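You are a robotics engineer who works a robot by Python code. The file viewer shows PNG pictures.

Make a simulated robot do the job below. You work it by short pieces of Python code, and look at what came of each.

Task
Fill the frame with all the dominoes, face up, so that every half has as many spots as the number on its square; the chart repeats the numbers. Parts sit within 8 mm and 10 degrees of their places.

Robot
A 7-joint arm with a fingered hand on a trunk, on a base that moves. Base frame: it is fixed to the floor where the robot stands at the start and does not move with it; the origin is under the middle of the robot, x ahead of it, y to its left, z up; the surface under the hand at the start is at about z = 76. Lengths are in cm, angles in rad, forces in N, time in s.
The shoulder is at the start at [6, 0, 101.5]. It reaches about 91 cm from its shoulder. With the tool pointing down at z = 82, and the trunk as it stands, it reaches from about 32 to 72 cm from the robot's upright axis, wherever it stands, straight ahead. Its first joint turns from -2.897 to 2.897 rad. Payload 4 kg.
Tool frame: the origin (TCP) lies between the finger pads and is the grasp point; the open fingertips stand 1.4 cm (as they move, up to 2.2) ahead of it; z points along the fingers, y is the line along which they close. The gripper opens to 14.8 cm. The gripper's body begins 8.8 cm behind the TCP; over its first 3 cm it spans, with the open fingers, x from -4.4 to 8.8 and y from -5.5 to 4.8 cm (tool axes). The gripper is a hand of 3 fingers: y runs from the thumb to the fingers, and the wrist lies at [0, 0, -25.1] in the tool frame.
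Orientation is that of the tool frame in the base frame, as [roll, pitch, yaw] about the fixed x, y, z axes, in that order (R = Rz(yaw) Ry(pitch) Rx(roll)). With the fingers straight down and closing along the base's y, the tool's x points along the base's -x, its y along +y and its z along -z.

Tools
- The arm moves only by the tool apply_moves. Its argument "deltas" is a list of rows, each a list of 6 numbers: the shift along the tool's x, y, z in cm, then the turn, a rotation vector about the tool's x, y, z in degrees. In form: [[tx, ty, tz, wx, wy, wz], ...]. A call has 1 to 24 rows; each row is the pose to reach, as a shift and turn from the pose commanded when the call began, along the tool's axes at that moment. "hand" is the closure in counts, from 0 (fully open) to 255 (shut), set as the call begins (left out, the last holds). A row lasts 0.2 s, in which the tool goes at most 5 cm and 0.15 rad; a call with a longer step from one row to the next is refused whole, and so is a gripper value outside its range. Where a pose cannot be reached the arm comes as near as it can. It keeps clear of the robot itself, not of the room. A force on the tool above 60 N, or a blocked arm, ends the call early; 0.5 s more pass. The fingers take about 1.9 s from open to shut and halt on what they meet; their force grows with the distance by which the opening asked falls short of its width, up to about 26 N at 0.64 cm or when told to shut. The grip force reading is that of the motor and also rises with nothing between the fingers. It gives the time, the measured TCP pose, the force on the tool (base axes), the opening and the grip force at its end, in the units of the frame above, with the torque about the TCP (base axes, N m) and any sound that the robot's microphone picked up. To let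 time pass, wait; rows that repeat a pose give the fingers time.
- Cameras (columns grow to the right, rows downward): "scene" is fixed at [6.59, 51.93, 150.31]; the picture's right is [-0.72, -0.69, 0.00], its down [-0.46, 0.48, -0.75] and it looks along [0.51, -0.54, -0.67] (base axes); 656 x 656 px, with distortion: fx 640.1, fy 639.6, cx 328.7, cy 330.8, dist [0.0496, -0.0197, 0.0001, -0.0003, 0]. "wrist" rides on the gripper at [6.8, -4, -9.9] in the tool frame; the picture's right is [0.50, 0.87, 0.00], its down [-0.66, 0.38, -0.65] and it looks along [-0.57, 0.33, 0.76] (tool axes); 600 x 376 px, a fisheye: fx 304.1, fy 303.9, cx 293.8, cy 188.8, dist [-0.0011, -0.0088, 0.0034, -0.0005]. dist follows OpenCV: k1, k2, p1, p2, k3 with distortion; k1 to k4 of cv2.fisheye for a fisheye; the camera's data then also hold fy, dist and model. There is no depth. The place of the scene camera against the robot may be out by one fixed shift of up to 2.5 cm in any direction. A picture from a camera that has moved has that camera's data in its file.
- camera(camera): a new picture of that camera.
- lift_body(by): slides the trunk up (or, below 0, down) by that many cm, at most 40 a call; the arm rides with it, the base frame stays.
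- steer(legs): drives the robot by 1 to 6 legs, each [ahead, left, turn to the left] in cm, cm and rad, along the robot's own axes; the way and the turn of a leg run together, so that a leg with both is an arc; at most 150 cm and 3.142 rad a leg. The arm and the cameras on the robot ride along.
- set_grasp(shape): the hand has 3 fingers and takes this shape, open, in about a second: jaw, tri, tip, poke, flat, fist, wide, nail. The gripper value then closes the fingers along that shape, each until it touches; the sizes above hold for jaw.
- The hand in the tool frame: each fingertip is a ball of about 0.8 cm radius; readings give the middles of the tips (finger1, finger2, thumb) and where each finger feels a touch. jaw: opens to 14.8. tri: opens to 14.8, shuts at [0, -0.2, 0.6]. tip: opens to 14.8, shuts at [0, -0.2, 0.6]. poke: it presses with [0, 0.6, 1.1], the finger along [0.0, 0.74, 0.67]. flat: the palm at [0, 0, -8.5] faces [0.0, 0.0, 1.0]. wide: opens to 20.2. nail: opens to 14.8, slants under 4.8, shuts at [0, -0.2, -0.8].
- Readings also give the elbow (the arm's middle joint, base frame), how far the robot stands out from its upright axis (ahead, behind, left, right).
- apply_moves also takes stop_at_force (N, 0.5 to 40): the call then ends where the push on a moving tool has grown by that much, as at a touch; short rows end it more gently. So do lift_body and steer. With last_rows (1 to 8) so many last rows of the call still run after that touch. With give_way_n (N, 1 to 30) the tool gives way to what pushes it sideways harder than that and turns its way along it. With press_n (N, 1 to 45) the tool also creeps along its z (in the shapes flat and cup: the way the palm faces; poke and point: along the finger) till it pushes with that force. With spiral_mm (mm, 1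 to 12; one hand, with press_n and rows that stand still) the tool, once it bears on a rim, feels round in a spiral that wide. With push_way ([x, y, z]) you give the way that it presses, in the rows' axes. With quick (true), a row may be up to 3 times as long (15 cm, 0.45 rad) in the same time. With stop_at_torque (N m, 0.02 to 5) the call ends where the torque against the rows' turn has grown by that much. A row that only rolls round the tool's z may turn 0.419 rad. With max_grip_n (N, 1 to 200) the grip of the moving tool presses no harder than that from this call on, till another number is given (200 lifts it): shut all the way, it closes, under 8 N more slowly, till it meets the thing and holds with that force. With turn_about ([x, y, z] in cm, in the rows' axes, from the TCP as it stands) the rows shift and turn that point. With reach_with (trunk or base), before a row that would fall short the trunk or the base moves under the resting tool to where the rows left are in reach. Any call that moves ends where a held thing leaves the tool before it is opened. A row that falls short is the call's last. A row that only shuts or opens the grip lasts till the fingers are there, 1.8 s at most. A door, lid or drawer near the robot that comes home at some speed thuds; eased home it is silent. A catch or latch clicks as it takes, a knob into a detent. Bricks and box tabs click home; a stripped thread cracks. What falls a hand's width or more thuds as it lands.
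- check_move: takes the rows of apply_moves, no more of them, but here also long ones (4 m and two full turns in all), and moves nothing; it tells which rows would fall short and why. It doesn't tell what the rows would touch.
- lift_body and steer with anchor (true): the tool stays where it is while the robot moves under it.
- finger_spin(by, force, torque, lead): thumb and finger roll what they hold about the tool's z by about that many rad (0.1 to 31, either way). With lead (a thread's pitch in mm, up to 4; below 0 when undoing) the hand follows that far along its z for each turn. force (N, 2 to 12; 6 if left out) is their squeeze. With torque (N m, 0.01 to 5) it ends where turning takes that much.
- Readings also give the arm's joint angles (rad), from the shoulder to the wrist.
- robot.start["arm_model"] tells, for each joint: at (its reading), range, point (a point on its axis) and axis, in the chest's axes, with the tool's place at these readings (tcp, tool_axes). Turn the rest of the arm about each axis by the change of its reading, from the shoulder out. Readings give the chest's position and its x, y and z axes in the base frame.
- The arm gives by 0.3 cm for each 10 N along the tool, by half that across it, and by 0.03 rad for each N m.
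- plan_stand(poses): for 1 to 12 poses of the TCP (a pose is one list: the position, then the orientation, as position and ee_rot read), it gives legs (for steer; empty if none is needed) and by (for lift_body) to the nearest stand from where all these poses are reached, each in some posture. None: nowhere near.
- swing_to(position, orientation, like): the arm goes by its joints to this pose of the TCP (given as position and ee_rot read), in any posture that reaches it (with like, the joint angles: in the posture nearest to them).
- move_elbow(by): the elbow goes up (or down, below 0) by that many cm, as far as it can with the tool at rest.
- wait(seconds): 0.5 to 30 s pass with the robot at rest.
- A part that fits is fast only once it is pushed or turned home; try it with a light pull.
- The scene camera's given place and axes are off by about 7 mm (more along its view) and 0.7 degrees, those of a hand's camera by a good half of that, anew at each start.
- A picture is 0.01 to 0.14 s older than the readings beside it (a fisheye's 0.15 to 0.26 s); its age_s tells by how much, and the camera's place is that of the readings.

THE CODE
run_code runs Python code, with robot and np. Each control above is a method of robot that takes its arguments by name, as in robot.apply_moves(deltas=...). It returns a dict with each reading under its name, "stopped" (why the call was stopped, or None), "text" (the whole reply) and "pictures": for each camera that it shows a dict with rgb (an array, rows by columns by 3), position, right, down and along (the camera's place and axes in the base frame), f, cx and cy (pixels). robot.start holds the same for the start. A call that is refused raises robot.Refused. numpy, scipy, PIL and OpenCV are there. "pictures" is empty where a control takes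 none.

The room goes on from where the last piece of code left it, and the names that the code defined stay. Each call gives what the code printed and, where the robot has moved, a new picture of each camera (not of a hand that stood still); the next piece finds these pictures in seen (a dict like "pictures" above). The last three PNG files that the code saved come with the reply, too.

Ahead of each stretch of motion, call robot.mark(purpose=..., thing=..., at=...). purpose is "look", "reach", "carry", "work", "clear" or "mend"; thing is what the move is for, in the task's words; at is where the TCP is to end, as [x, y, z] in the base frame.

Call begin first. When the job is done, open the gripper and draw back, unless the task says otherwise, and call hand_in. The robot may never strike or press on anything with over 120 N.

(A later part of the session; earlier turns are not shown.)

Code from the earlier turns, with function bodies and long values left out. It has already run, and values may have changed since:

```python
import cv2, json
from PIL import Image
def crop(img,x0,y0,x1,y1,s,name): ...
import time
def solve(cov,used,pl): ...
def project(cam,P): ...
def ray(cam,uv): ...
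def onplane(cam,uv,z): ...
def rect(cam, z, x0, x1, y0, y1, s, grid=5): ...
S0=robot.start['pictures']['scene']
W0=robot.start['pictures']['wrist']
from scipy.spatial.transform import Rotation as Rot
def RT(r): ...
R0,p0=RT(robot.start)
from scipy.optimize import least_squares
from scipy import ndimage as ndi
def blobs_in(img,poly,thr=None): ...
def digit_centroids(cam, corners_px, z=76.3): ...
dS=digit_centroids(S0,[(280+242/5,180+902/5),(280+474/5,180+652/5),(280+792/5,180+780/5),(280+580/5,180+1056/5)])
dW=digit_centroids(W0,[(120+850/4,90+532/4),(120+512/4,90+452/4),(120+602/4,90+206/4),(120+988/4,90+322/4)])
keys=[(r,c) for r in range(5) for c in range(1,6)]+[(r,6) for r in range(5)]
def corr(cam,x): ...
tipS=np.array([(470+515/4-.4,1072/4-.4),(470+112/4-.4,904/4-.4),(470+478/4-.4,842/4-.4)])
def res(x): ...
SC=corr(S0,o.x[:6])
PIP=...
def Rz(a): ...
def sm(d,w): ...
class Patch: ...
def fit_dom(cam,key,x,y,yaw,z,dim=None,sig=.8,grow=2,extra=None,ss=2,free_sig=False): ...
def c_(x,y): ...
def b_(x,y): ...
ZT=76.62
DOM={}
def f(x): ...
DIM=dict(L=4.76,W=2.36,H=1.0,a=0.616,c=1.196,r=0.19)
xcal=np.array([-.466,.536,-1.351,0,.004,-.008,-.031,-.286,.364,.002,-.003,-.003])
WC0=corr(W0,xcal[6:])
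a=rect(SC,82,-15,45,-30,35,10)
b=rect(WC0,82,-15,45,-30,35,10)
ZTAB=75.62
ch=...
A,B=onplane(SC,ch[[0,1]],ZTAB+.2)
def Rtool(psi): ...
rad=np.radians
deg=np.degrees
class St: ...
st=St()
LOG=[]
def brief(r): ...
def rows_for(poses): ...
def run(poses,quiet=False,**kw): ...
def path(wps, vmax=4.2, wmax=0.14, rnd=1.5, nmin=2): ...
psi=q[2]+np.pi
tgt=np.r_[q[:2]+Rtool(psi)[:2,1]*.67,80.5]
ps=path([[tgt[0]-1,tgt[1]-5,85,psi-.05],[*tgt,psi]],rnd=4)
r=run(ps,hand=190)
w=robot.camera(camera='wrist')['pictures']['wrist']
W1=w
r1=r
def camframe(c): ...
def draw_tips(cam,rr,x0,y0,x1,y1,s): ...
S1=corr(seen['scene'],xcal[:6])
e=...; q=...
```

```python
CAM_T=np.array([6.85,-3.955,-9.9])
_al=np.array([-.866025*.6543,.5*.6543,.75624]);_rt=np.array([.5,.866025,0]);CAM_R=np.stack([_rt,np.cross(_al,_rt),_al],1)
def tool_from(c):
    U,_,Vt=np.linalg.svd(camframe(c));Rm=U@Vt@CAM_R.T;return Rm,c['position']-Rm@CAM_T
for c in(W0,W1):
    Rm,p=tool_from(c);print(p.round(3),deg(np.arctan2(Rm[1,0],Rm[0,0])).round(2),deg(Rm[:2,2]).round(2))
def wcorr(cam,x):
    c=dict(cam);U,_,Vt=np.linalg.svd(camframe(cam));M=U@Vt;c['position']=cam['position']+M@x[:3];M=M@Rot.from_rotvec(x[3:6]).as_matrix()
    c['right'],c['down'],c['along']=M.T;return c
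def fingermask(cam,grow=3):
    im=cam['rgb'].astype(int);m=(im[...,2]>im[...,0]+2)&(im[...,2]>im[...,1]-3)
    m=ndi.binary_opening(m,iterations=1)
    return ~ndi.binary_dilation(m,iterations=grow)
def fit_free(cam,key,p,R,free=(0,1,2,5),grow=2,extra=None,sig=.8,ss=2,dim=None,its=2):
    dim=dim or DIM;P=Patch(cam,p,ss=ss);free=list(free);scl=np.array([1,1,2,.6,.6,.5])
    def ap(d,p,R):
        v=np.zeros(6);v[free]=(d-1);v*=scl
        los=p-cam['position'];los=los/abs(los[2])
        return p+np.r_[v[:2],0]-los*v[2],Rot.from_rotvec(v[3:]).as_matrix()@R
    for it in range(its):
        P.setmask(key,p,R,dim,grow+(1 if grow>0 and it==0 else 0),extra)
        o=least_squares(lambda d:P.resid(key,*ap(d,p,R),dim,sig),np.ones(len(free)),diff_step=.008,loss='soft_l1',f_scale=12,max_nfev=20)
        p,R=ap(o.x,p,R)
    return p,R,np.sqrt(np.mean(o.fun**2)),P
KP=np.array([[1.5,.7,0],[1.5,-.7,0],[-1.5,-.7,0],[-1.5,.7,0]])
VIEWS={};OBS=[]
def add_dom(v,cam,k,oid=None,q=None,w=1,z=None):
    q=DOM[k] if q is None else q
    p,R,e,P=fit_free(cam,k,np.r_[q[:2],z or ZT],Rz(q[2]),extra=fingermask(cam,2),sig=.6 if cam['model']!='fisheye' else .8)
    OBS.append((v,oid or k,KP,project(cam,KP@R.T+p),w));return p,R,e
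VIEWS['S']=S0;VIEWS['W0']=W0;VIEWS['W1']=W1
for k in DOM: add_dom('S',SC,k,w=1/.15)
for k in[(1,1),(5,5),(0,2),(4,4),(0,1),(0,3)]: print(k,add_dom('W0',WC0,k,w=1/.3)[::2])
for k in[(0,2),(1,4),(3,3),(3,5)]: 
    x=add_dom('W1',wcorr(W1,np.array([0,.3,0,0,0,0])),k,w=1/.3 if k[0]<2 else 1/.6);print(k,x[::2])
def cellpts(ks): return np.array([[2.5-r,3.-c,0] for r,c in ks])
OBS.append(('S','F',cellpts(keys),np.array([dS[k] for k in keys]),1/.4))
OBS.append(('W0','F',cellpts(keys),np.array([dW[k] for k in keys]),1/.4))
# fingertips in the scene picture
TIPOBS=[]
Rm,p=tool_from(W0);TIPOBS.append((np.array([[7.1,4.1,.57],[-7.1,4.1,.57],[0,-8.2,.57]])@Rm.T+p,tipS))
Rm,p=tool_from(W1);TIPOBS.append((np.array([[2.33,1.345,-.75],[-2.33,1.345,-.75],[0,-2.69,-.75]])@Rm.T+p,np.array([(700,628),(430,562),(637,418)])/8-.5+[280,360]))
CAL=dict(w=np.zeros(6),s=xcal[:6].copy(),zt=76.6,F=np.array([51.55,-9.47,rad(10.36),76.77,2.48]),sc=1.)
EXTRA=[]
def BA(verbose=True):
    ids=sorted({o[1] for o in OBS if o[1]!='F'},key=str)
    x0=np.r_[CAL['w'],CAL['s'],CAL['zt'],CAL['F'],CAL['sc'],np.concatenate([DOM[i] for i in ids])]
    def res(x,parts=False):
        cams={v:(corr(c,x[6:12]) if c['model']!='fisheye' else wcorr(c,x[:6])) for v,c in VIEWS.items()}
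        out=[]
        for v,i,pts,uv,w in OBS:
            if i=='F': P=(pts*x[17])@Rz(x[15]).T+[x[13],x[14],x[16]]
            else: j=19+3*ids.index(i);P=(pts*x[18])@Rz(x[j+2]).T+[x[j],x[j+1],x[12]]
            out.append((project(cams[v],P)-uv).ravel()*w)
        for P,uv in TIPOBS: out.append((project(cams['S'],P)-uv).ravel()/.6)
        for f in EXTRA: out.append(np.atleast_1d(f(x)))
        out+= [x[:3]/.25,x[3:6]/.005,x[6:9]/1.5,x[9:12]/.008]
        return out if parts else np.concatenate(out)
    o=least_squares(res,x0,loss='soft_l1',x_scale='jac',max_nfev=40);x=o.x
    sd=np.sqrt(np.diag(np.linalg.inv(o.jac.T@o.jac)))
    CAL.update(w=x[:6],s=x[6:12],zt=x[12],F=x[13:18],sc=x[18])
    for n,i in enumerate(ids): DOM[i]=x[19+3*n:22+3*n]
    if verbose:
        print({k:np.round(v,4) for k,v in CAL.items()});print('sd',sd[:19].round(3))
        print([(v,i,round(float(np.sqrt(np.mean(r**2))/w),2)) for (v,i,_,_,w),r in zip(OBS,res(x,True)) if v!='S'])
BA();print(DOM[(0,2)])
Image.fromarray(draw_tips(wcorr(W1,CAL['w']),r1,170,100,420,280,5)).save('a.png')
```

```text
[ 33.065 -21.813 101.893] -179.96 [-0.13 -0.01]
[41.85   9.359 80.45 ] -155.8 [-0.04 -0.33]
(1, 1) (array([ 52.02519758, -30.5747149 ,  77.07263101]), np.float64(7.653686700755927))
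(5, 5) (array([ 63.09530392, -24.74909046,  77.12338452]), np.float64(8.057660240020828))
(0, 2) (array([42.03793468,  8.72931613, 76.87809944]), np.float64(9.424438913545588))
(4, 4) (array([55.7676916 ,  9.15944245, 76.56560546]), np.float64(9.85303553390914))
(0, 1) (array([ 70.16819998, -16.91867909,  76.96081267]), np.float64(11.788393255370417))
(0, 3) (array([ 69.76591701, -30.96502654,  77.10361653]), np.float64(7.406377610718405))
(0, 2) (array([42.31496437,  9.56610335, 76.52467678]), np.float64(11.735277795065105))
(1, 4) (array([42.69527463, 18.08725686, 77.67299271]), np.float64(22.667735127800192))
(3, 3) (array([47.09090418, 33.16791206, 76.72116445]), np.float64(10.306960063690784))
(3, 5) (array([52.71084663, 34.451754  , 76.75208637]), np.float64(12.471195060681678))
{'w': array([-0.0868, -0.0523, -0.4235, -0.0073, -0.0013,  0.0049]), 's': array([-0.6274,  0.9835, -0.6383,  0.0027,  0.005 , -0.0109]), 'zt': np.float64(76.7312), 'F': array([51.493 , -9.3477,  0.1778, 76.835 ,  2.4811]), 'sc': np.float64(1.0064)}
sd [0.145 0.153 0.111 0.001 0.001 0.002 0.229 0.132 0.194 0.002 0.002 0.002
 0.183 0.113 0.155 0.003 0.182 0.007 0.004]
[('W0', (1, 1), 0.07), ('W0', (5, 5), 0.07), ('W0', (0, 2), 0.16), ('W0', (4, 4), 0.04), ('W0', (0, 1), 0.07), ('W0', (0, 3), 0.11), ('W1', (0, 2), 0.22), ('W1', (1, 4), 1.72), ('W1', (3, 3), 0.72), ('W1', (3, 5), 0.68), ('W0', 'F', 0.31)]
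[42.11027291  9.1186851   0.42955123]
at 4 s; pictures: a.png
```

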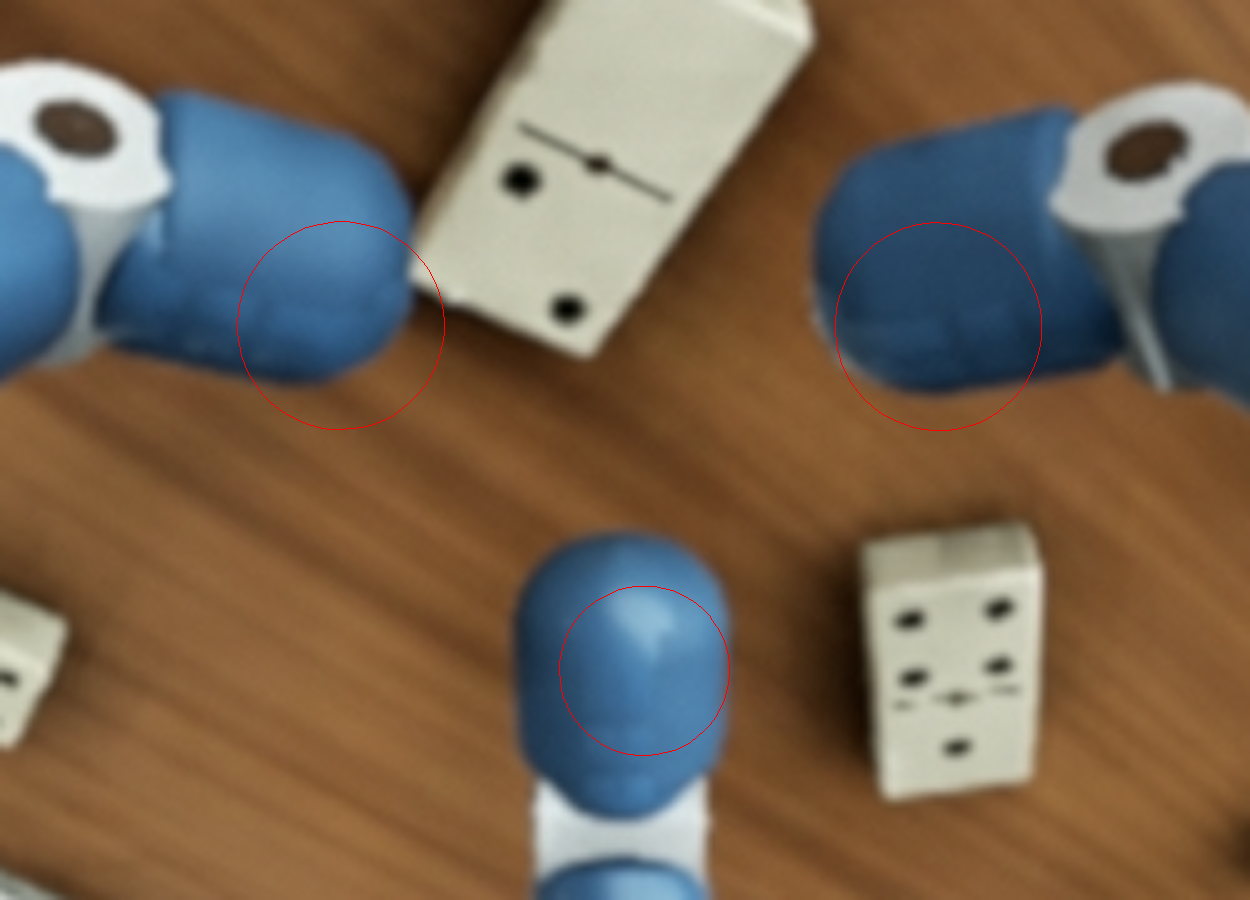

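```python
OBS=[o for o in OBS if not(o[0]=='W1' and o[1]==(1,4))]
def add_dom2(v,cam,k,w,q=None,z=None,oid=None):
    q=DOM[k] if q is None else q;z=z or CAL['zt'];ex=fingermask(cam,2)
    p,R,e,P=fit_free(cam,k,np.r_[q[:2],z],Rz(q[2]),free=(0,1,5),extra=ex,sig=1.5,its=1,grow=4)
    p,R,e,P=fit_free(cam,k,p,R,extra=ex)
    OBS.append((v,oid or k,KP,project(cam,KP@R.T+p),w));return p,R,e
print(add_dom2('W1',wcorr(W1,CAL['w']),(1,4),1/.3)[::2])
def tip_res(x):
    c=wcorr(W1,x[:6]);Rm,p=tool_from(W1)
    a=project(c,np.array([[2.33,1.345,-.75],[-2.33,1.345,-.75],[0,-2.69,-.75]])@Rm.T+p)
    c0=wcorr(W0,x[:6]);Rm,p=tool_from(W0)
    b=project(c0,np.array([[7.1,4.1,.57],[-7.1,4.1,.57],[0,-8.2,.57]])@Rm.T+p)
    return np.r_[(a[0,0]+a[2,0])/2-292.6,a[1,0]-293.9,(b[0,0]+b[2,0])/2-294,b[1,0]-293.5,b[0,1]-b[2,1]-.7]/.8
EXTRA=[tip_res]
BA();print(DOM[(0,2)])
# how much of an up-shift of the tips would the pictures bear?
def tip_v(x):
    c=wcorr(W1,x[:6]);Rm,p=tool_from(W1)
    a=project(c,np.array([[2.33,1.345,-.75],[-2.33,1.345,-.75],[0,-2.69,-.75]])@Rm.T+p)
    return np.r_[(a[0,1]+a[2,1])/2-152,a[1,1]-227.3]/2
EXTRA=[tip_res,tip_v]
BA();print(DOM[(0,2)])
Image.fromarray(draw_tips(wcorr(W1,CAL['w']),r1,170,100,420,280,5)).save('a.png')
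Image.fromarray(draw_tips(wcorr(W0,CAL['w']),robot.start,60,40,540,320,3)).save('b.png')
```

```text
(array([43.05295451, 19.10644815, 76.91607518]), np.float64(13.35246260182737))
{'w': array([ 0.0005, -0.042 , -0.3356, -0.0093,  0.0008,  0.0027]), 's': array([-0.7299,  0.7816, -0.6088,  0.0038,  0.0052, -0.0084]), 'zt': np.float64(76.8882), 'F': array([51.4049, -9.1911,  0.1804, 76.9846,  2.4727]), 'sc': np.float64(1.0026)}
sd [0.028 0.074 0.071 0.001 0.001 0.001 0.192 0.121 0.2   0.002 0.002 0.002
 0.088 0.059 0.049 0.002 0.085 0.006 0.003]
[('W0', (1, 1), 0.08), ('W0', (5, 5), 0.07), ('W0', (0, 2), 0.18), ('W0', (4, 4), 0.04), ('W0', (0, 1), 0.08), ('W0', (0, 3), 0.09), ('W1', (0, 2), 0.37), ('W1', (3, 3), 0.27), ('W1', (3, 5), 0.24), ('W0', 'F', 0.31), ('W1', (1, 4), 0.1)]
[42.00718554  9.17771767  0.4315495 ]
{'w': array([ 0.0032,  0.0396, -0.369 , -0.009 ,  0.0012,  0.0029]), 's': array([-0.7121,  0.8167, -0.602 ,  0.0035,  0.0049, -0.0086]), 'zt': np.float64(76.9653), 'F': array([51.4142, -9.1592,  0.1803, 77.056 ,  2.4721]), 'sc': np.float64(1.0021)}
sd [0.028 0.061 0.068 0.001 0.001 0.001 0.193 0.119 0.203 0.002 0.002 0.002
 0.076 0.059 0.048 0.002 0.073 0.006 0.003]
[('W0', (1, 1), 0.09), ('W0', (5, 5), 0.07), ('W0', (0, 2), 0.18), ('W0', (4, 4), 0.04), ('W0', (0, 1), 0.09), ('W0', (0, 3), 0.1), ('W1', (0, 2), 0.37), ('W1', (3, 3), 0.26), ('W1', (3, 5), 0.24), ('W0', 'F', 0.31), ('W1', (1, 4), 0.09)]
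[42.01778301  9.21165044  0.43148824]
at 4 s; pictures: a.png, b.png
```

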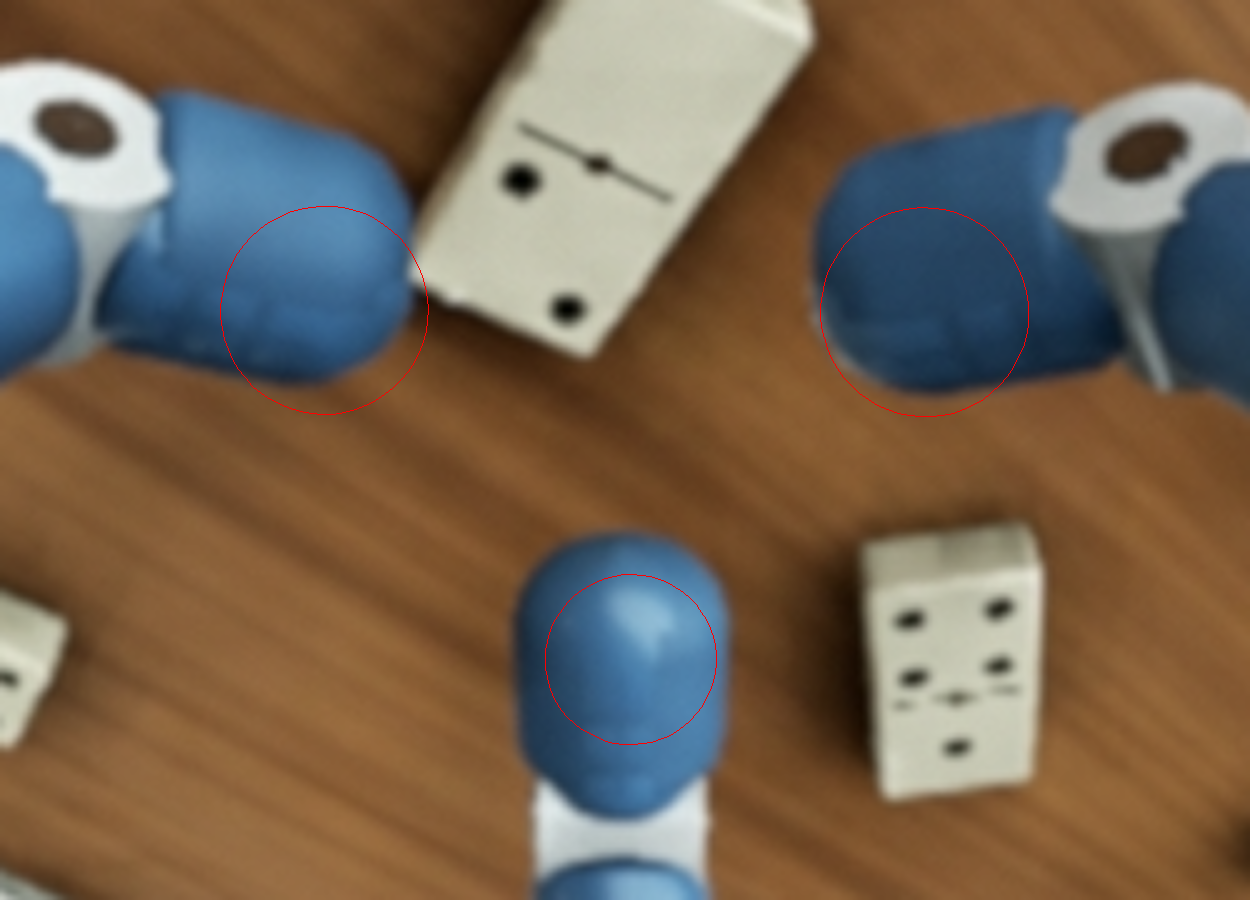

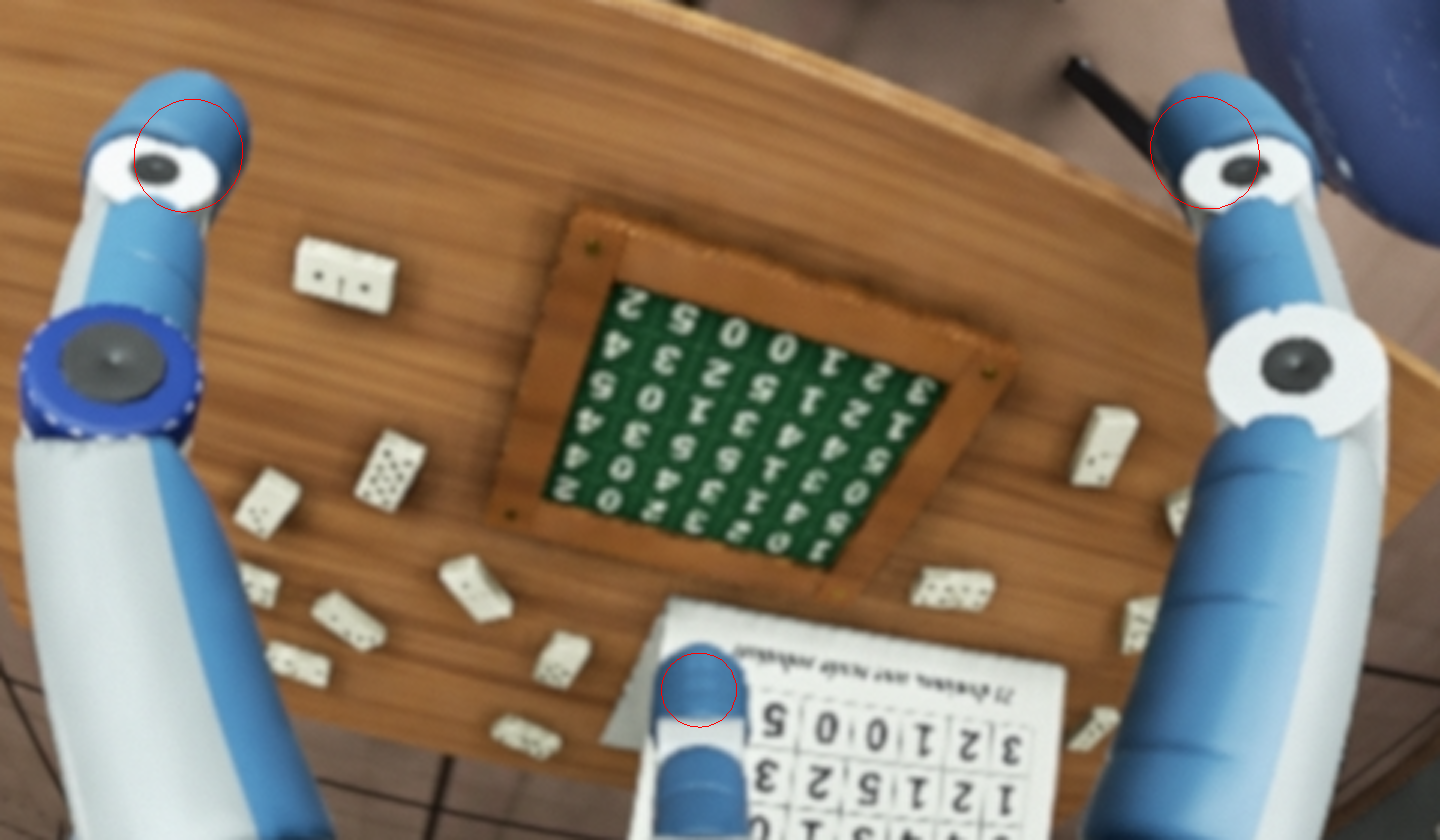

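```python
VX={}
def BA(verbose=True):
    ids=sorted({o[1] for o in OBS if o[1]!='F'},key=str);vs=[v for v in VIEWS if v!='S']
    n0=19+3*len(ids)
    x0=np.r_[CAL['w'],CAL['s'],CAL['zt'],CAL['F'],CAL['sc'],np.concatenate([DOM[i] for i in ids]),np.concatenate([VX.get(v,np.zeros(6)) for v in vs])]
    def res(x,parts=False):
        cams={v:corr(wcorr(VIEWS[v],x[:6]),x[n0+6*j:n0+6*j+6]) for j,v in enumerate(vs)};cams['S']=corr(S0,x[6:12])
        out=[]
        for v,i,pts,uv,w in OBS:
            if i=='F': P=(pts*x[17])@Rz(x[15]).T+[x[13],x[14],x[16]]
            else: j=19+3*ids.index(i);P=(pts*x[18])@Rz(x[j+2]).T+[x[j],x[j+1],x[12]]
            out.append((project(cams[v],P)-uv).ravel()*w)
        for P,uv in TIPOBS: out.append((project(cams['S'],P)-uv).ravel()/1.0)
        for f in EXTRA: out.append(np.atleast_1d(f(x)))
        out+= [x[:3]/.3,x[3:6]/.006,x[6:9]/1.5,x[9:12]/.008,(x[n0:].reshape(-1,6)/[.1,.1,.1,.002,.002,.002]).ravel()]
        return out if parts else np.concatenate(out)
    o=least_squares(res,x0,loss='soft_l1',f_scale=2,x_scale='jac',max_nfev=40);x=o.x
    sd=np.sqrt(np.diag(np.linalg.inv(o.jac.T@o.jac)))
    CAL.update(w=x[:6],s=x[6:12],zt=x[12],F=x[13:18],sc=x[18])
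    for n,i in enumerate(ids): DOM[i]=x[19+3*n:22+3*n]
    for j,v in enumerate(vs): VX[v]=x[n0+6*j:n0+6*j+6]
    if verbose:
        print({k:np.round(v,4) for k,v in CAL.items()});print('sd',sd[:19].round(3))
        print([(v,i,round(float(np.sqrt(np.mean(r**2))/w),2)) for (v,i,_,_,w),r in zip(OBS,res(x,True)) if v!='S'])
        for v in vs: print(v,VX[v].round(3))
        print([np.round(f(x),1) for f in EXTRA])
np.set_printoptions(suppress=True,linewidth=200)
BA();print(DOM[(0,2)])
Image.fromarray(draw_tips(wcorr(W1,CAL['w']),r1,170,100,420,280,5)).save('a.png')
Rm,p=tool_from(W1)
pd,Rd,e,P=fit_free(wcorr(W1,CAL['w']),(0,2),np.r_[DOM[(0,2)][:2],CAL['zt']],Rz(DOM[(0,2)][2]),extra=fingermask(W1,2));print(pd,Rm.T@(pd-p),e)
Image.fromarray(cv2.resize(np.clip(P.resid((0,2),pd,Rd,DIM,.8,show=True),0,255).astype(np.uint8),None,fx=3,fy=3)).save('b.png')
```

```text
{'w': array([ 0.0236,  0.1711, -0.3327, -0.0066, -0.0005, -0.001 ]), 's': array([-0.8906,  0.648 , -0.6753,  0.0039,  0.004 , -0.0054]), 'zt': np.float64(76.9104), 'F': array([51.4776, -9.1297,  0.1825, 77.0279,  2.4701]), 'sc': np.float64(1.0026)}
sd [0.04  0.072 0.114 0.002 0.002 0.002 0.213 0.185 0.215 0.002 0.002 0.002 0.113 0.088 0.085 0.003 0.109 0.008 0.003]
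[('W0', (1, 1), 0.07), ('W0', (5, 5), 0.07), ('W0', (0, 2), 0.12), ('W0', (4, 4), 0.05), ('W0', (0, 1), 0.09), ('W0', (0, 3), 0.1), ('W1', (0, 2), 0.22), ('W1', (3, 3), 0.15), ('W1', (3, 5), 0.12), ('W0', 'F', 0.31), ('W1', (1, 4), 0.11)]
W0 [-0.02   0.048 -0.058  0.002 -0.    -0.001]
W1 [-0.073 -0.134  0.024 -0.001  0.     0.001]
[array([ 1. , -0.6, -0.5,  0. , -0.6]), array([ 2. , -0.5])]
[42.04495427  9.18289097  0.43492002]
[42.13877089  9.36022354 76.85229076] [-0.27445933 -0.09931244  3.59787924] 9.782952422534299
at 4 s; pictures: a.png, b.png
```

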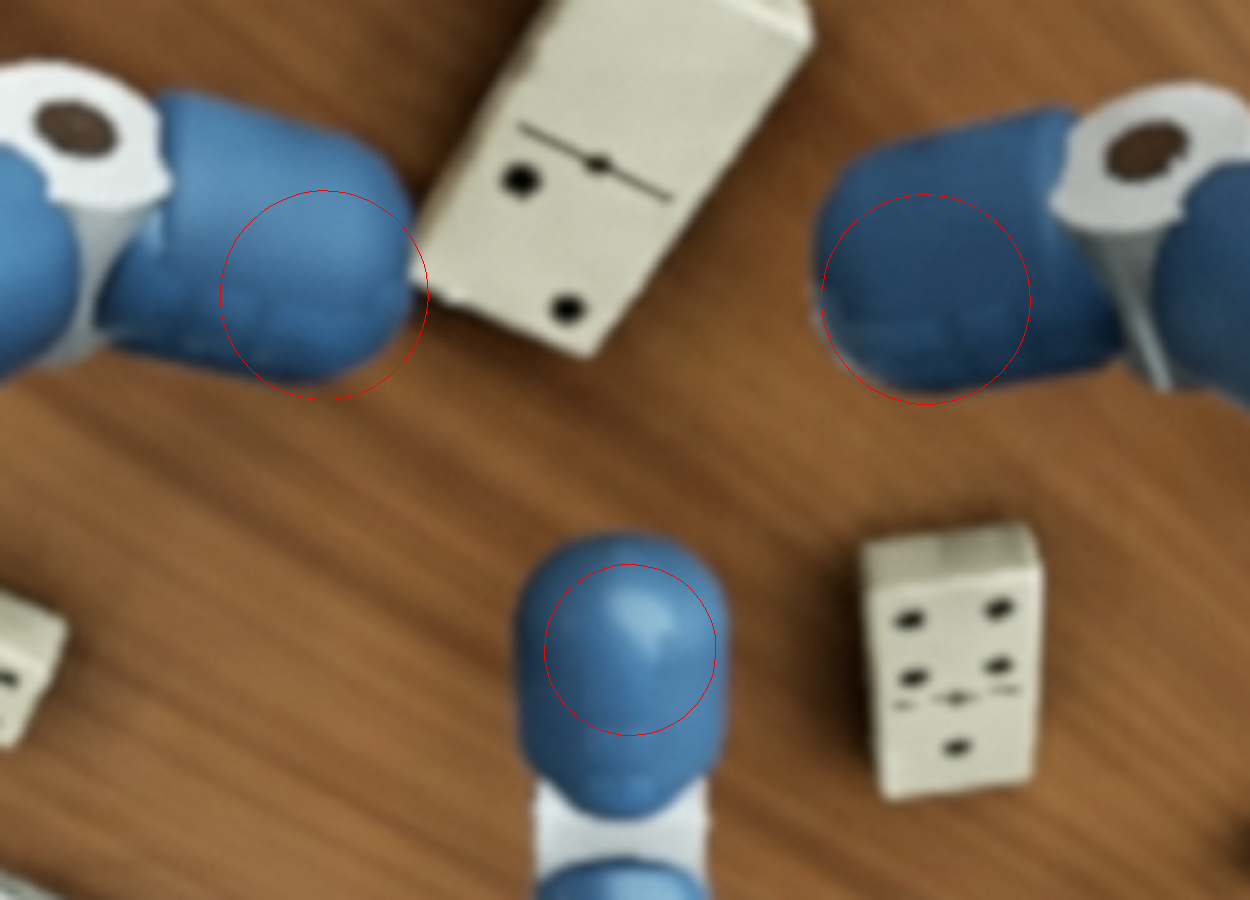

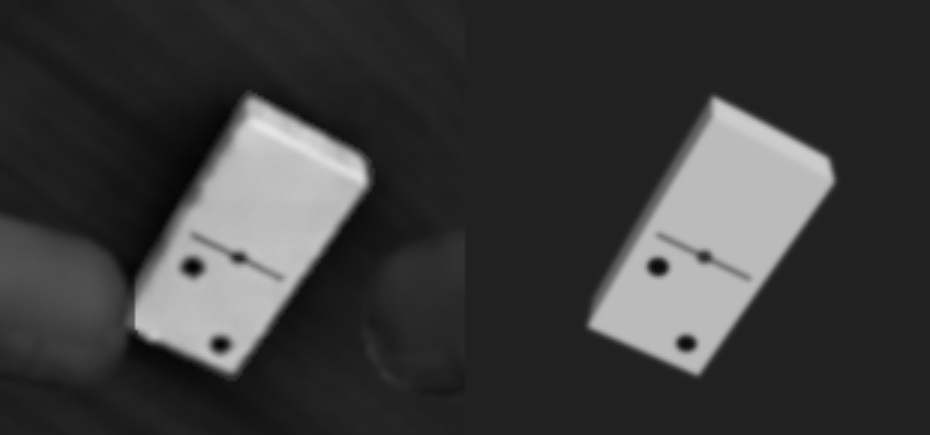

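```python
def wpic():
    return robot.camera(camera='wrist')['pictures']['wrist']
def yawof(R): return np.arctan2(R[1,0],R[0,0])
def wrap(a): return (a+np.pi)%(2*np.pi)-np.pi
dpsi=wrap(yawof(Rd)+np.pi-yawof(Rm));psi=st.psi+dpsi
want=pd[:2]+Rtool(yawof(Rd)+np.pi)[:2,1]*.75
tg=st.p[:2]+want-p[:2]
print(deg(dpsi),want-p[:2])
r=run(path([[*tg,78.6,psi],[*tg,77.3,psi]],vmax=1.6,rnd=.8,nmin=3),hand=175);print(r['fingertips'])
W2=wpic();r2=r
Rm,p=tool_from(W2);c=wcorr(W2,CAL['w'])
pd,Rd,e,P=fit_free(c,(0,2),pd,Rd,extra=fingermask(W2,2));print(p,pd,Rm.T@(pd-p),e)
Image.fromarray(draw_tips(c,r,170,80,420,280,5)).save('a.png')
crop(robot.camera(camera='scene')['pictures']['scene']['rgb'],280,380,420,500,8,'b.png')
```

```text
0.603667398071847 [-0.02592895  0.68212129]
t 4.9 p [41.86, 10.04, 77.29] psi -155.33 tilt [ 0.08 -0.32] F [0.7, -0.2, 0.3] w 4.78 0.2 stop None
[[2.74, 1.52, -0.81], [-2.72, 1.49, -0.83], [-0.05, -3.07, -0.82]]
[41.81868597 10.0478291  77.35064368] [42.03835958  9.30006403 76.74087817] [ 0.11159414 -0.76706636  0.6151282 ] 17.132233340939397
at 5 s; pictures: scene, wrist, a.png, b.png
```

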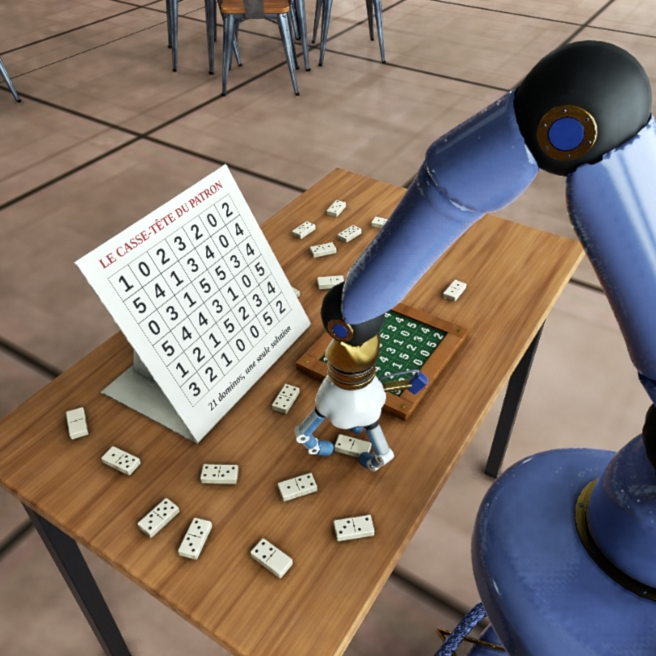

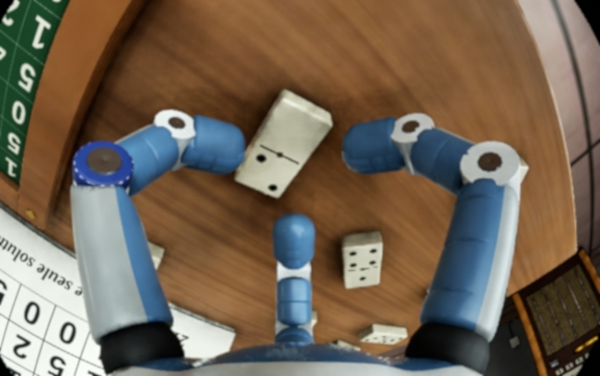

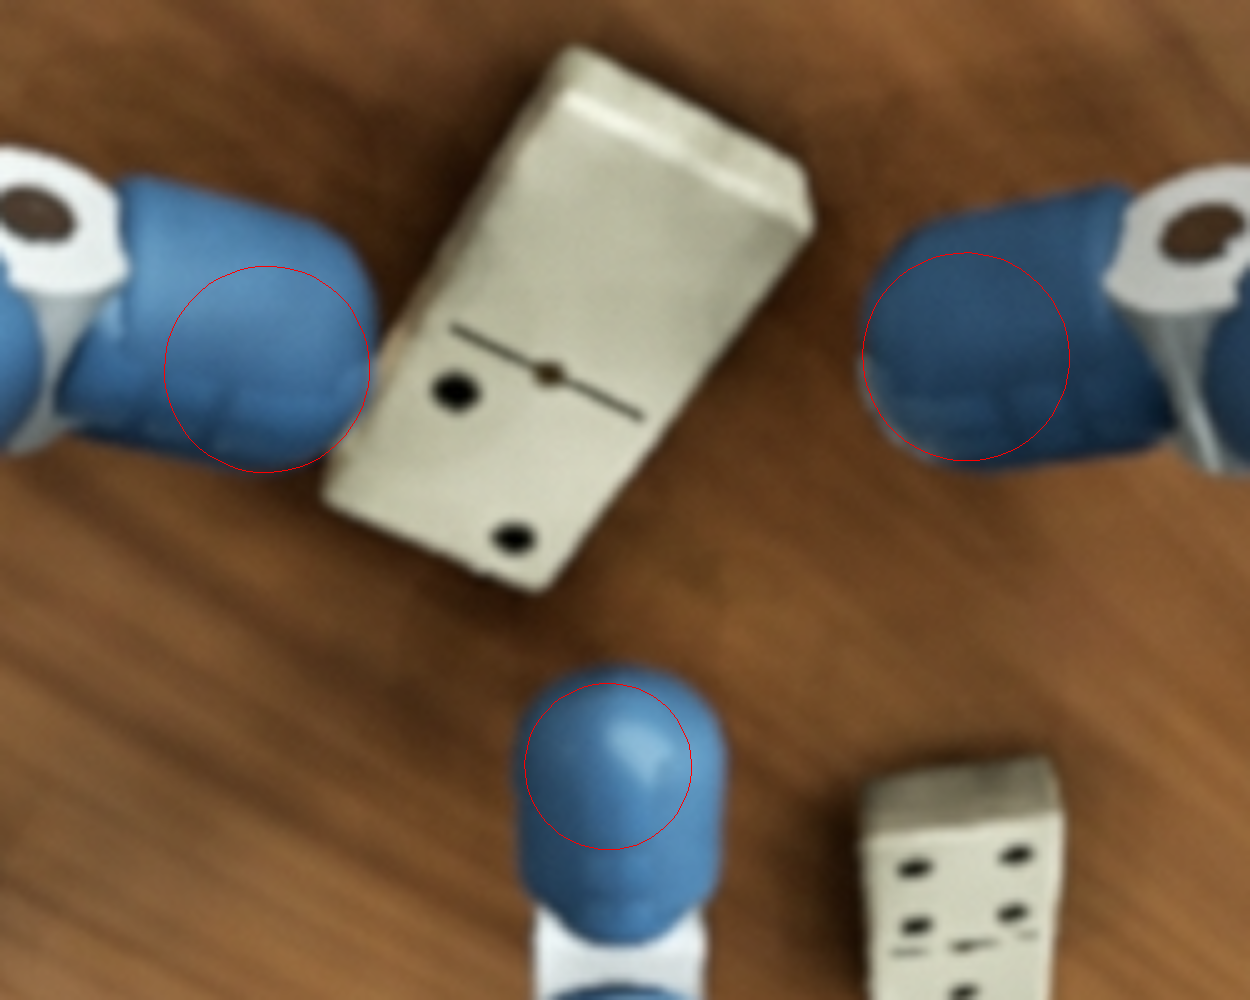

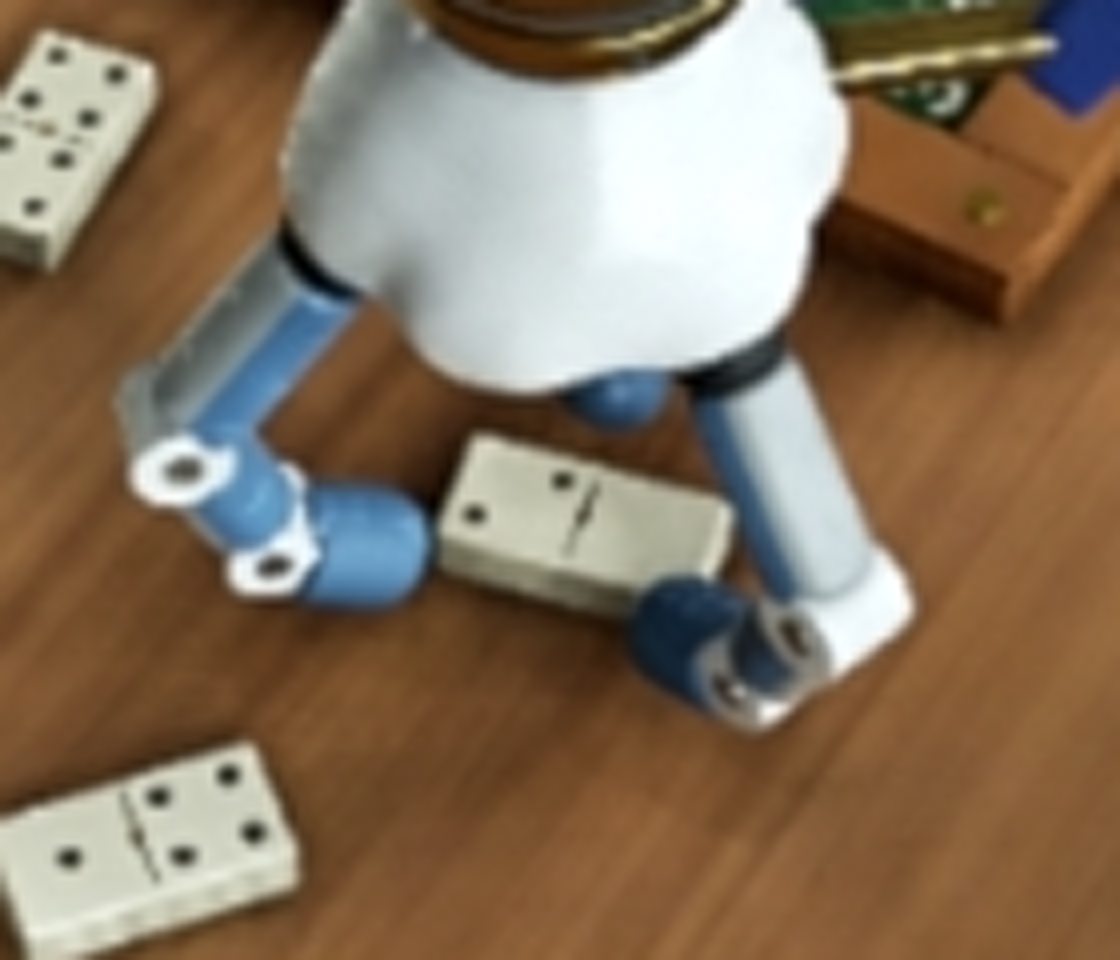

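```python
zs=[76.85,76.5]+list(np.arange(76.38,75.4,-.1))
xy=st.p[:2]+Rtool(st.psi)[:2,0]*.08
cmd_before=st.p.copy()
r=run([(np.r_[xy,z],st.R) for z in zs],stop_at_force=2)
W3=wpic();r3=r
Rm,p=tool_from(W3);c=wcorr(W3,CAL['w'])
pd,Rd,e,P=fit_free(c,(0,2),pd,Rd,extra=fingermask(W3,2));print(p,pd,Rm.T@(pd-p),e)
Image.fromarray(draw_tips(c,r,170,80,420,280,5)).save('a.png')
crop(robot.camera(camera='scene')['pictures']['scene']['rgb'],280,380,420,500,8,'b.png')
```

```text
time_s: 7.3
position: [41.69, 10.03, 75.95]
ee_rot: [-3.136, -0.001, -2.711]
contact_force: [-0.5, -0.6, 1.3]
torque: [-0.01, -0.02, 0.0]
grip_width: 4.8
grasp_force: 0.0
shape: nail
fingertips: [[2.74, 1.52, -0.81], [-2.76, 1.53, -0.88], [-0.05, -3.07, -0.82]]
touch: [[2.14, 1.74, 0.05], [-2.12, 1.58, 0.03], -]
joint angles: [-0.257, 0.525, 0.024, 2.175, -0.038, 0.442, -1.689]
elbow: [25.41, 5.41, 128.82]
joints allow a turn about the tool's z of: [5.76, -2.269]
trunk travel left (down, up): [-45.0, 14.0]
robot x, y, heading: [0.25, 0.25, 0.003]
stands out: [47.1, 28.5, 32.5, 26.1]
chest position: [0.02, 0.01, 101.57]
chest axes: [[1.0, 0.0, 0.0], [0.0, 1.0, -0.0001], [0.0, 0.0001, 1.0]]
stopped in row 9: the force on the tool changed by as much as was asked; the commanded pose now lies on the row's line, as far along as the tool got
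t 7.3 p [41.69, 10.03, 75.95] psi -155.33 tilt [ 0.08 -0.32] F [-0.5, -0.6, 1.3] w 4.8 0.0 stop stopped in row 9: the force on the tool changed by as much as was asked; the commanded pose now lies on the row's line, as far along as the tool got
[41.8920955  10.10394482 76.02902492] [42.22619024  9.4170292  76.87418381] [-0.01403999 -0.76701621 -0.84217611] 14.359212743714428
at 7 s; pictures: scene, wrist, a.png, b.png
```

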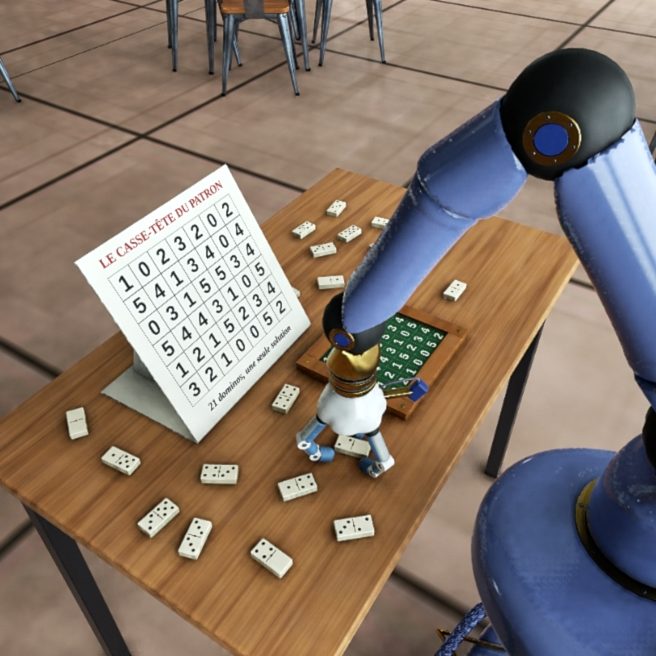

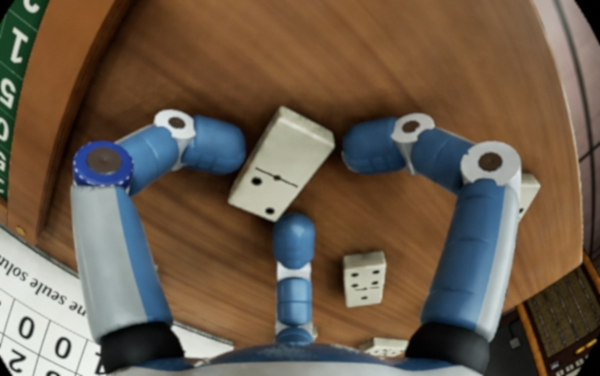

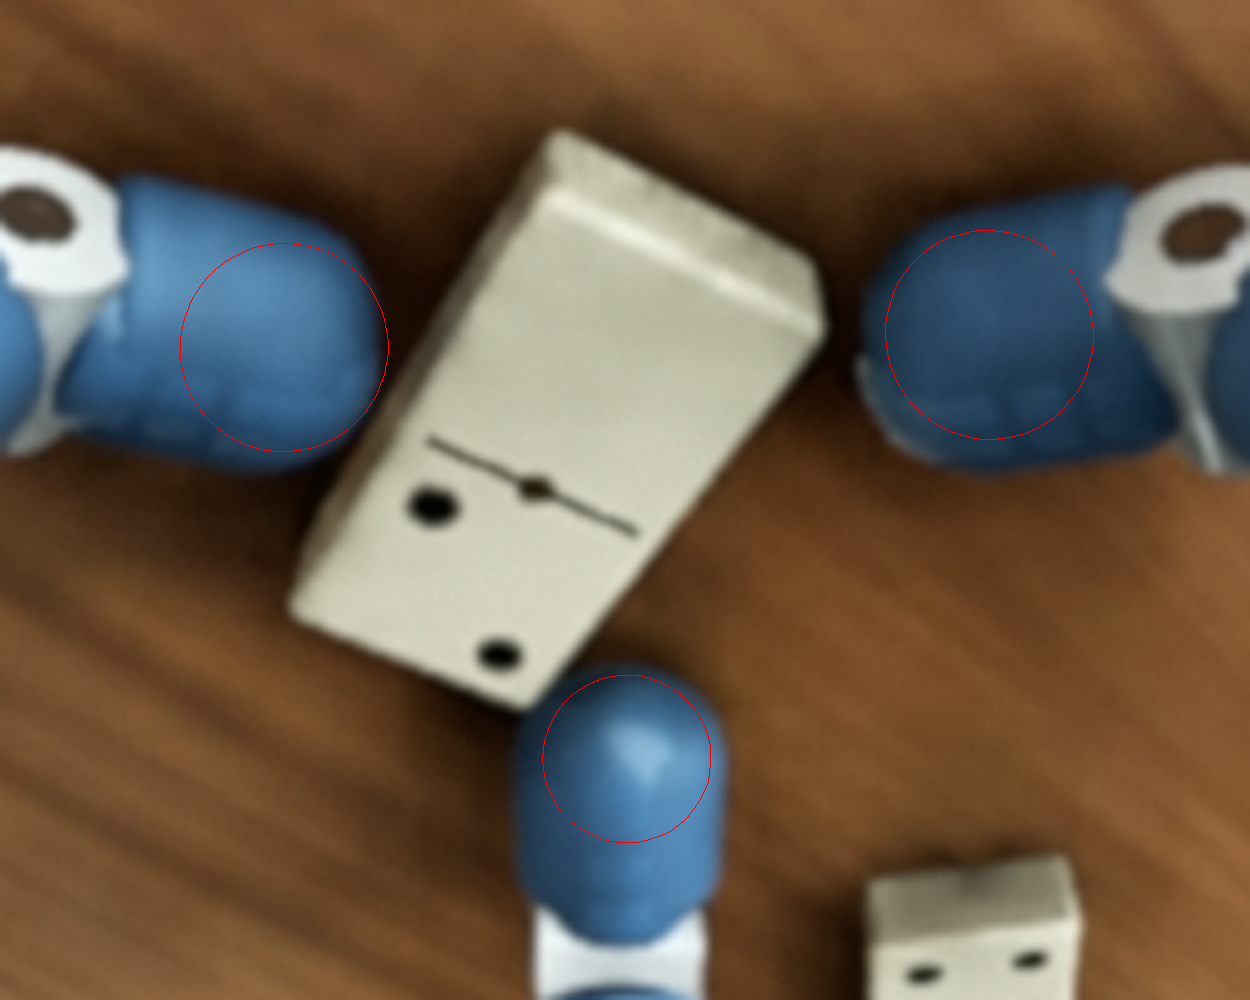

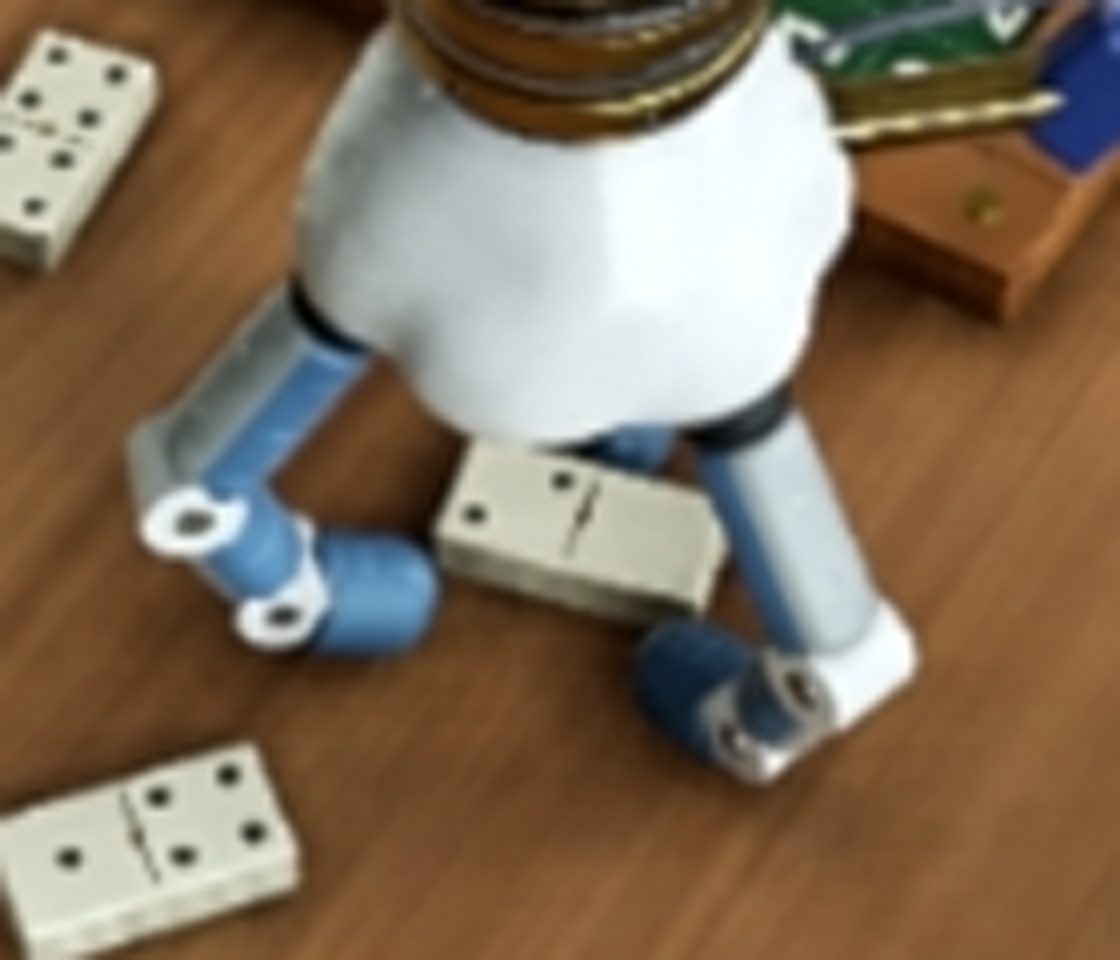

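```python
st.R=Rtool(psi);st.psi=psi;st.p=np.r_[xy,76.03]
a=robot.camera(camera='wrist');print(a['text'],[k for k in a])
time.sleep(.6)
b=robot.camera(camera='wrist');print(b['text'])
for x in(a['pictures']['wrist'],b['pictures']['wrist'],seen['wrist']):
    print(x['position'],x['age_s'],np.abs(x['rgb'].astype(float)-W3['rgb']).mean())
    p_,R_,e,P=fit_free(wcorr(x,CAL['w']),(0,2),pd,Rd,extra=fingermask(x,2));Rm,p=tool_from(x);print(Rm.T@(p_-p),e)
```

```text
taken ['stopped', 'text', 'taken', 'pictures']
taken
[37.33  3.69 85.96] 0.193 6.667646276595745
[-0.00280276 -0.7722215  -0.8584411 ] 13.568514564496713
[37.33  3.69 85.96] 0.193 1.2241651891252956
[-0.00258615 -0.77237912 -0.85887485] 14.293617739655689
[37.33  3.69 85.96] 0.193 9.133924349881797
[-0.00240733 -0.77226996 -0.85899033] 13.263787668968394
at 7 s; pictures: none, as the robot has not moved
```

```python
GAM=1.0
class Patch2(Patch):
    def layers(s,key,p,R,dim,sig,raw=False):
        o=((s.cam['position']-p)@R).astype(np.float32);D=s.D@R.astype(np.float32);w=s.px
        L,W,H=dim['L']/2,dim['W']/2,dim['H'];b=dim.get('b',.08)
        t=-o[2]/D[...,2];u=o[0]+t*D[...,0];v=o[1]+t*D[...,1]
        # rounded box silhouette by the nearest approach of each ray
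        half=np.array([L-b,W-b,H/2-b],np.float32);oc=o+np.array([0,0,H/2],np.float32)
        Ds=np.where(abs(D)<1e-6,1e-6,D)
        def hit(h):
            t1=(-h-oc)/Ds;t2=(h-oc)/Ds;return np.minimum(t1,t2).max(-1),np.maximum(t1,t2).min(-1)
        tn,tf=hit(half+b);tm=(tn+tf)/2
        def sd(t):
            X=oc+t[...,None]*D;q=abs(X)-half;return np.linalg.norm(np.maximum(q,0),axis=-1)+np.minimum(q.max(-1),0)-b,X
        dm=np.minimum(np.minimum(sd(tm)[0],sd(tm+.06)[0]),sd(tm-.06)[0])
        sil=sm(-dm,w);tt=np.minimum(tn,tm)
        for _ in range(3): tt=np.minimum(tt+np.maximum(sd(tt)[0],0),tm+.06)
        X=oc+tt[...,None]*D;N=np.maximum(abs(X)-half,0)*np.sign(X);N/=np.linalg.norm(N,axis=-1,keepdims=True)+1e-6
        nz=np.maximum(N[...,2],0)
        top=sil*nz**2;s0=sil*N[...,0]**2;s1=sil*N[...,1]**2
        pip=np.zeros_like(u)
        for sg,n in zip((-1,1),key):
            for i,j in PIP[n]: pip+=sm(dim['r']-np.hypot(u-sg*dim['c']-i*dim['a'],v-j*dim['a']),w)
        line=np.clip(1-abs(u)/max(w,.06),0,1)*sm(dim.get('ll',.95)-abs(v),w)
        spin=sm(.13-np.hypot(u,v),w);U=u/2.4;V=v/1.2;tp=top*(1-pip);zz=X[...,2]/H
        Ls=[top,pip,line*(1-spin),spin,s0,s1,tp*U,tp*V,tp*U*U,tp*V*V,tp*U*V,tp*U**3,s0*zz,s1*zz,s0*X[...,1],s1*X[...,0]/2,
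            sil*nz*np.maximum(N[...,0],0),sil*nz*np.maximum(-N[...,0],0),sil*nz*np.maximum(N[...,1],0),sil*nz*np.maximum(-N[...,1],0),
            (1-sil)*np.clip(U,-1.5,1.5),(1-sil)*np.clip(V,-2,2)]
        h,wd=s.img.shape[:2]
        st_=np.dstack(Ls).astype(np.float32);st_=cv2.GaussianBlur(st_,(0,0),sig*s.ss)
        if s.ss>1: st_=st_.reshape(h,s.ss,wd,s.ss,-1).mean((1,3))
        return list(np.moveaxis(st_,2,0))
    def resid(s,key,p,R,dim,sig,show=False):
        l=s.layers(key,p,R,dim,sig);Y=255*(s.img[...,1:].mean(2)/255)**GAM
        A=np.stack([np.ones(s.m.sum())]+[x[s.m] for x in l],1);y=Y[s.m]
        reg=np.r_[np.full(7,1e-3),np.full(len(l)-6,.3)]
        co=np.linalg.solve(A.T@A+np.diag(reg),A.T@y);s.co=co
        if show:
            M=co[0]+sum(c*x for c,x in zip(co[1:],l));return np.hstack([Y,M,128+3*(M-Y)*s.m])
        return A@co-y
Patch_old=Patch
vw=[W1,W2,W3];ini=[]
for x in vw:
    c=wcorr(x,CAL['w']);p_,R_,e,_=fit_free(c,(0,2),pd,Rd,extra=fingermask(x,2));P=Patch2(c,p_,ss=2,rad=3.2);P.setmask((0,2),p_,R_,DIM,3,fingermask(x,3));ini.append((P,p_,R_))
t0=time.time()
for GAM in(1.0,2.2):
    def f(x):
        d=dict(DIM,L=x[0],W=x[1],H=x[2],r=x[3]/5,b=x[4]/10,ll=x[5])
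        return np.concatenate([P.resid((0,2),p_+x[7+4*i:10+4*i]-1,Rz((x[10+4*i]-1)/2)@R_,d,x[6]) for i,(P,p_,R_) in enumerate(ini)])
    o=least_squares(f,np.r_[4.76,2.36,1,.95,1,.95,.8,np.ones(12)],diff_step=.006,max_nfev=8,loss='soft_l1',f_scale=10)
    print(GAM,o.x[:7].round(3),np.sqrt(np.mean(o.fun**2)),time.time()-t0)
    x=o.x;d=dict(DIM,L=x[0],W=x[1],H=x[2],r=x[3]/5,b=x[4]/10,ll=x[5]);ims=[]
    for i,(P,p_,R_) in enumerate(ini):
        Rm,p=tool_from(vw[i]);pp=p_+x[7+4*i:10+4*i]-1;print(pp.round(3),(Rm.T@(pp-p)).round(3))
    Image.fromarray(cv2.resize(np.clip(P.resid((0,2),pp,Rz((x[18]-1)/2)@R_,d,x[6],show=True),0,255).astype(np.uint8),None,fx=2.5,fy=2.5)).save('g%d.png'%GAM)
```

```text
1.0 [4.803 2.439 1.144 1.003 1.754 0.948 1.112] 7.221526039106052 94.06002426147461
[42.113  9.321 76.955] [-0.235 -0.125  3.496]
[41.999  9.257 76.86 ] [ 0.166 -0.791  0.496]
[42.176  9.361 76.991] [ 0.056 -0.797 -0.959]
2.2 [4.759 2.377 1.097 1.169 1.88  0.952 0.979] 8.32416378281524 186.25561213493347
[42.099  9.307 76.99 ] [-0.216 -0.132  3.461]
[41.977  9.237 76.9  ] [ 0.194 -0.8    0.457]
[42.154  9.339 77.026] [ 0.085 -0.808 -0.993]
at 7 s; pictures: g1.png, g2.png
```

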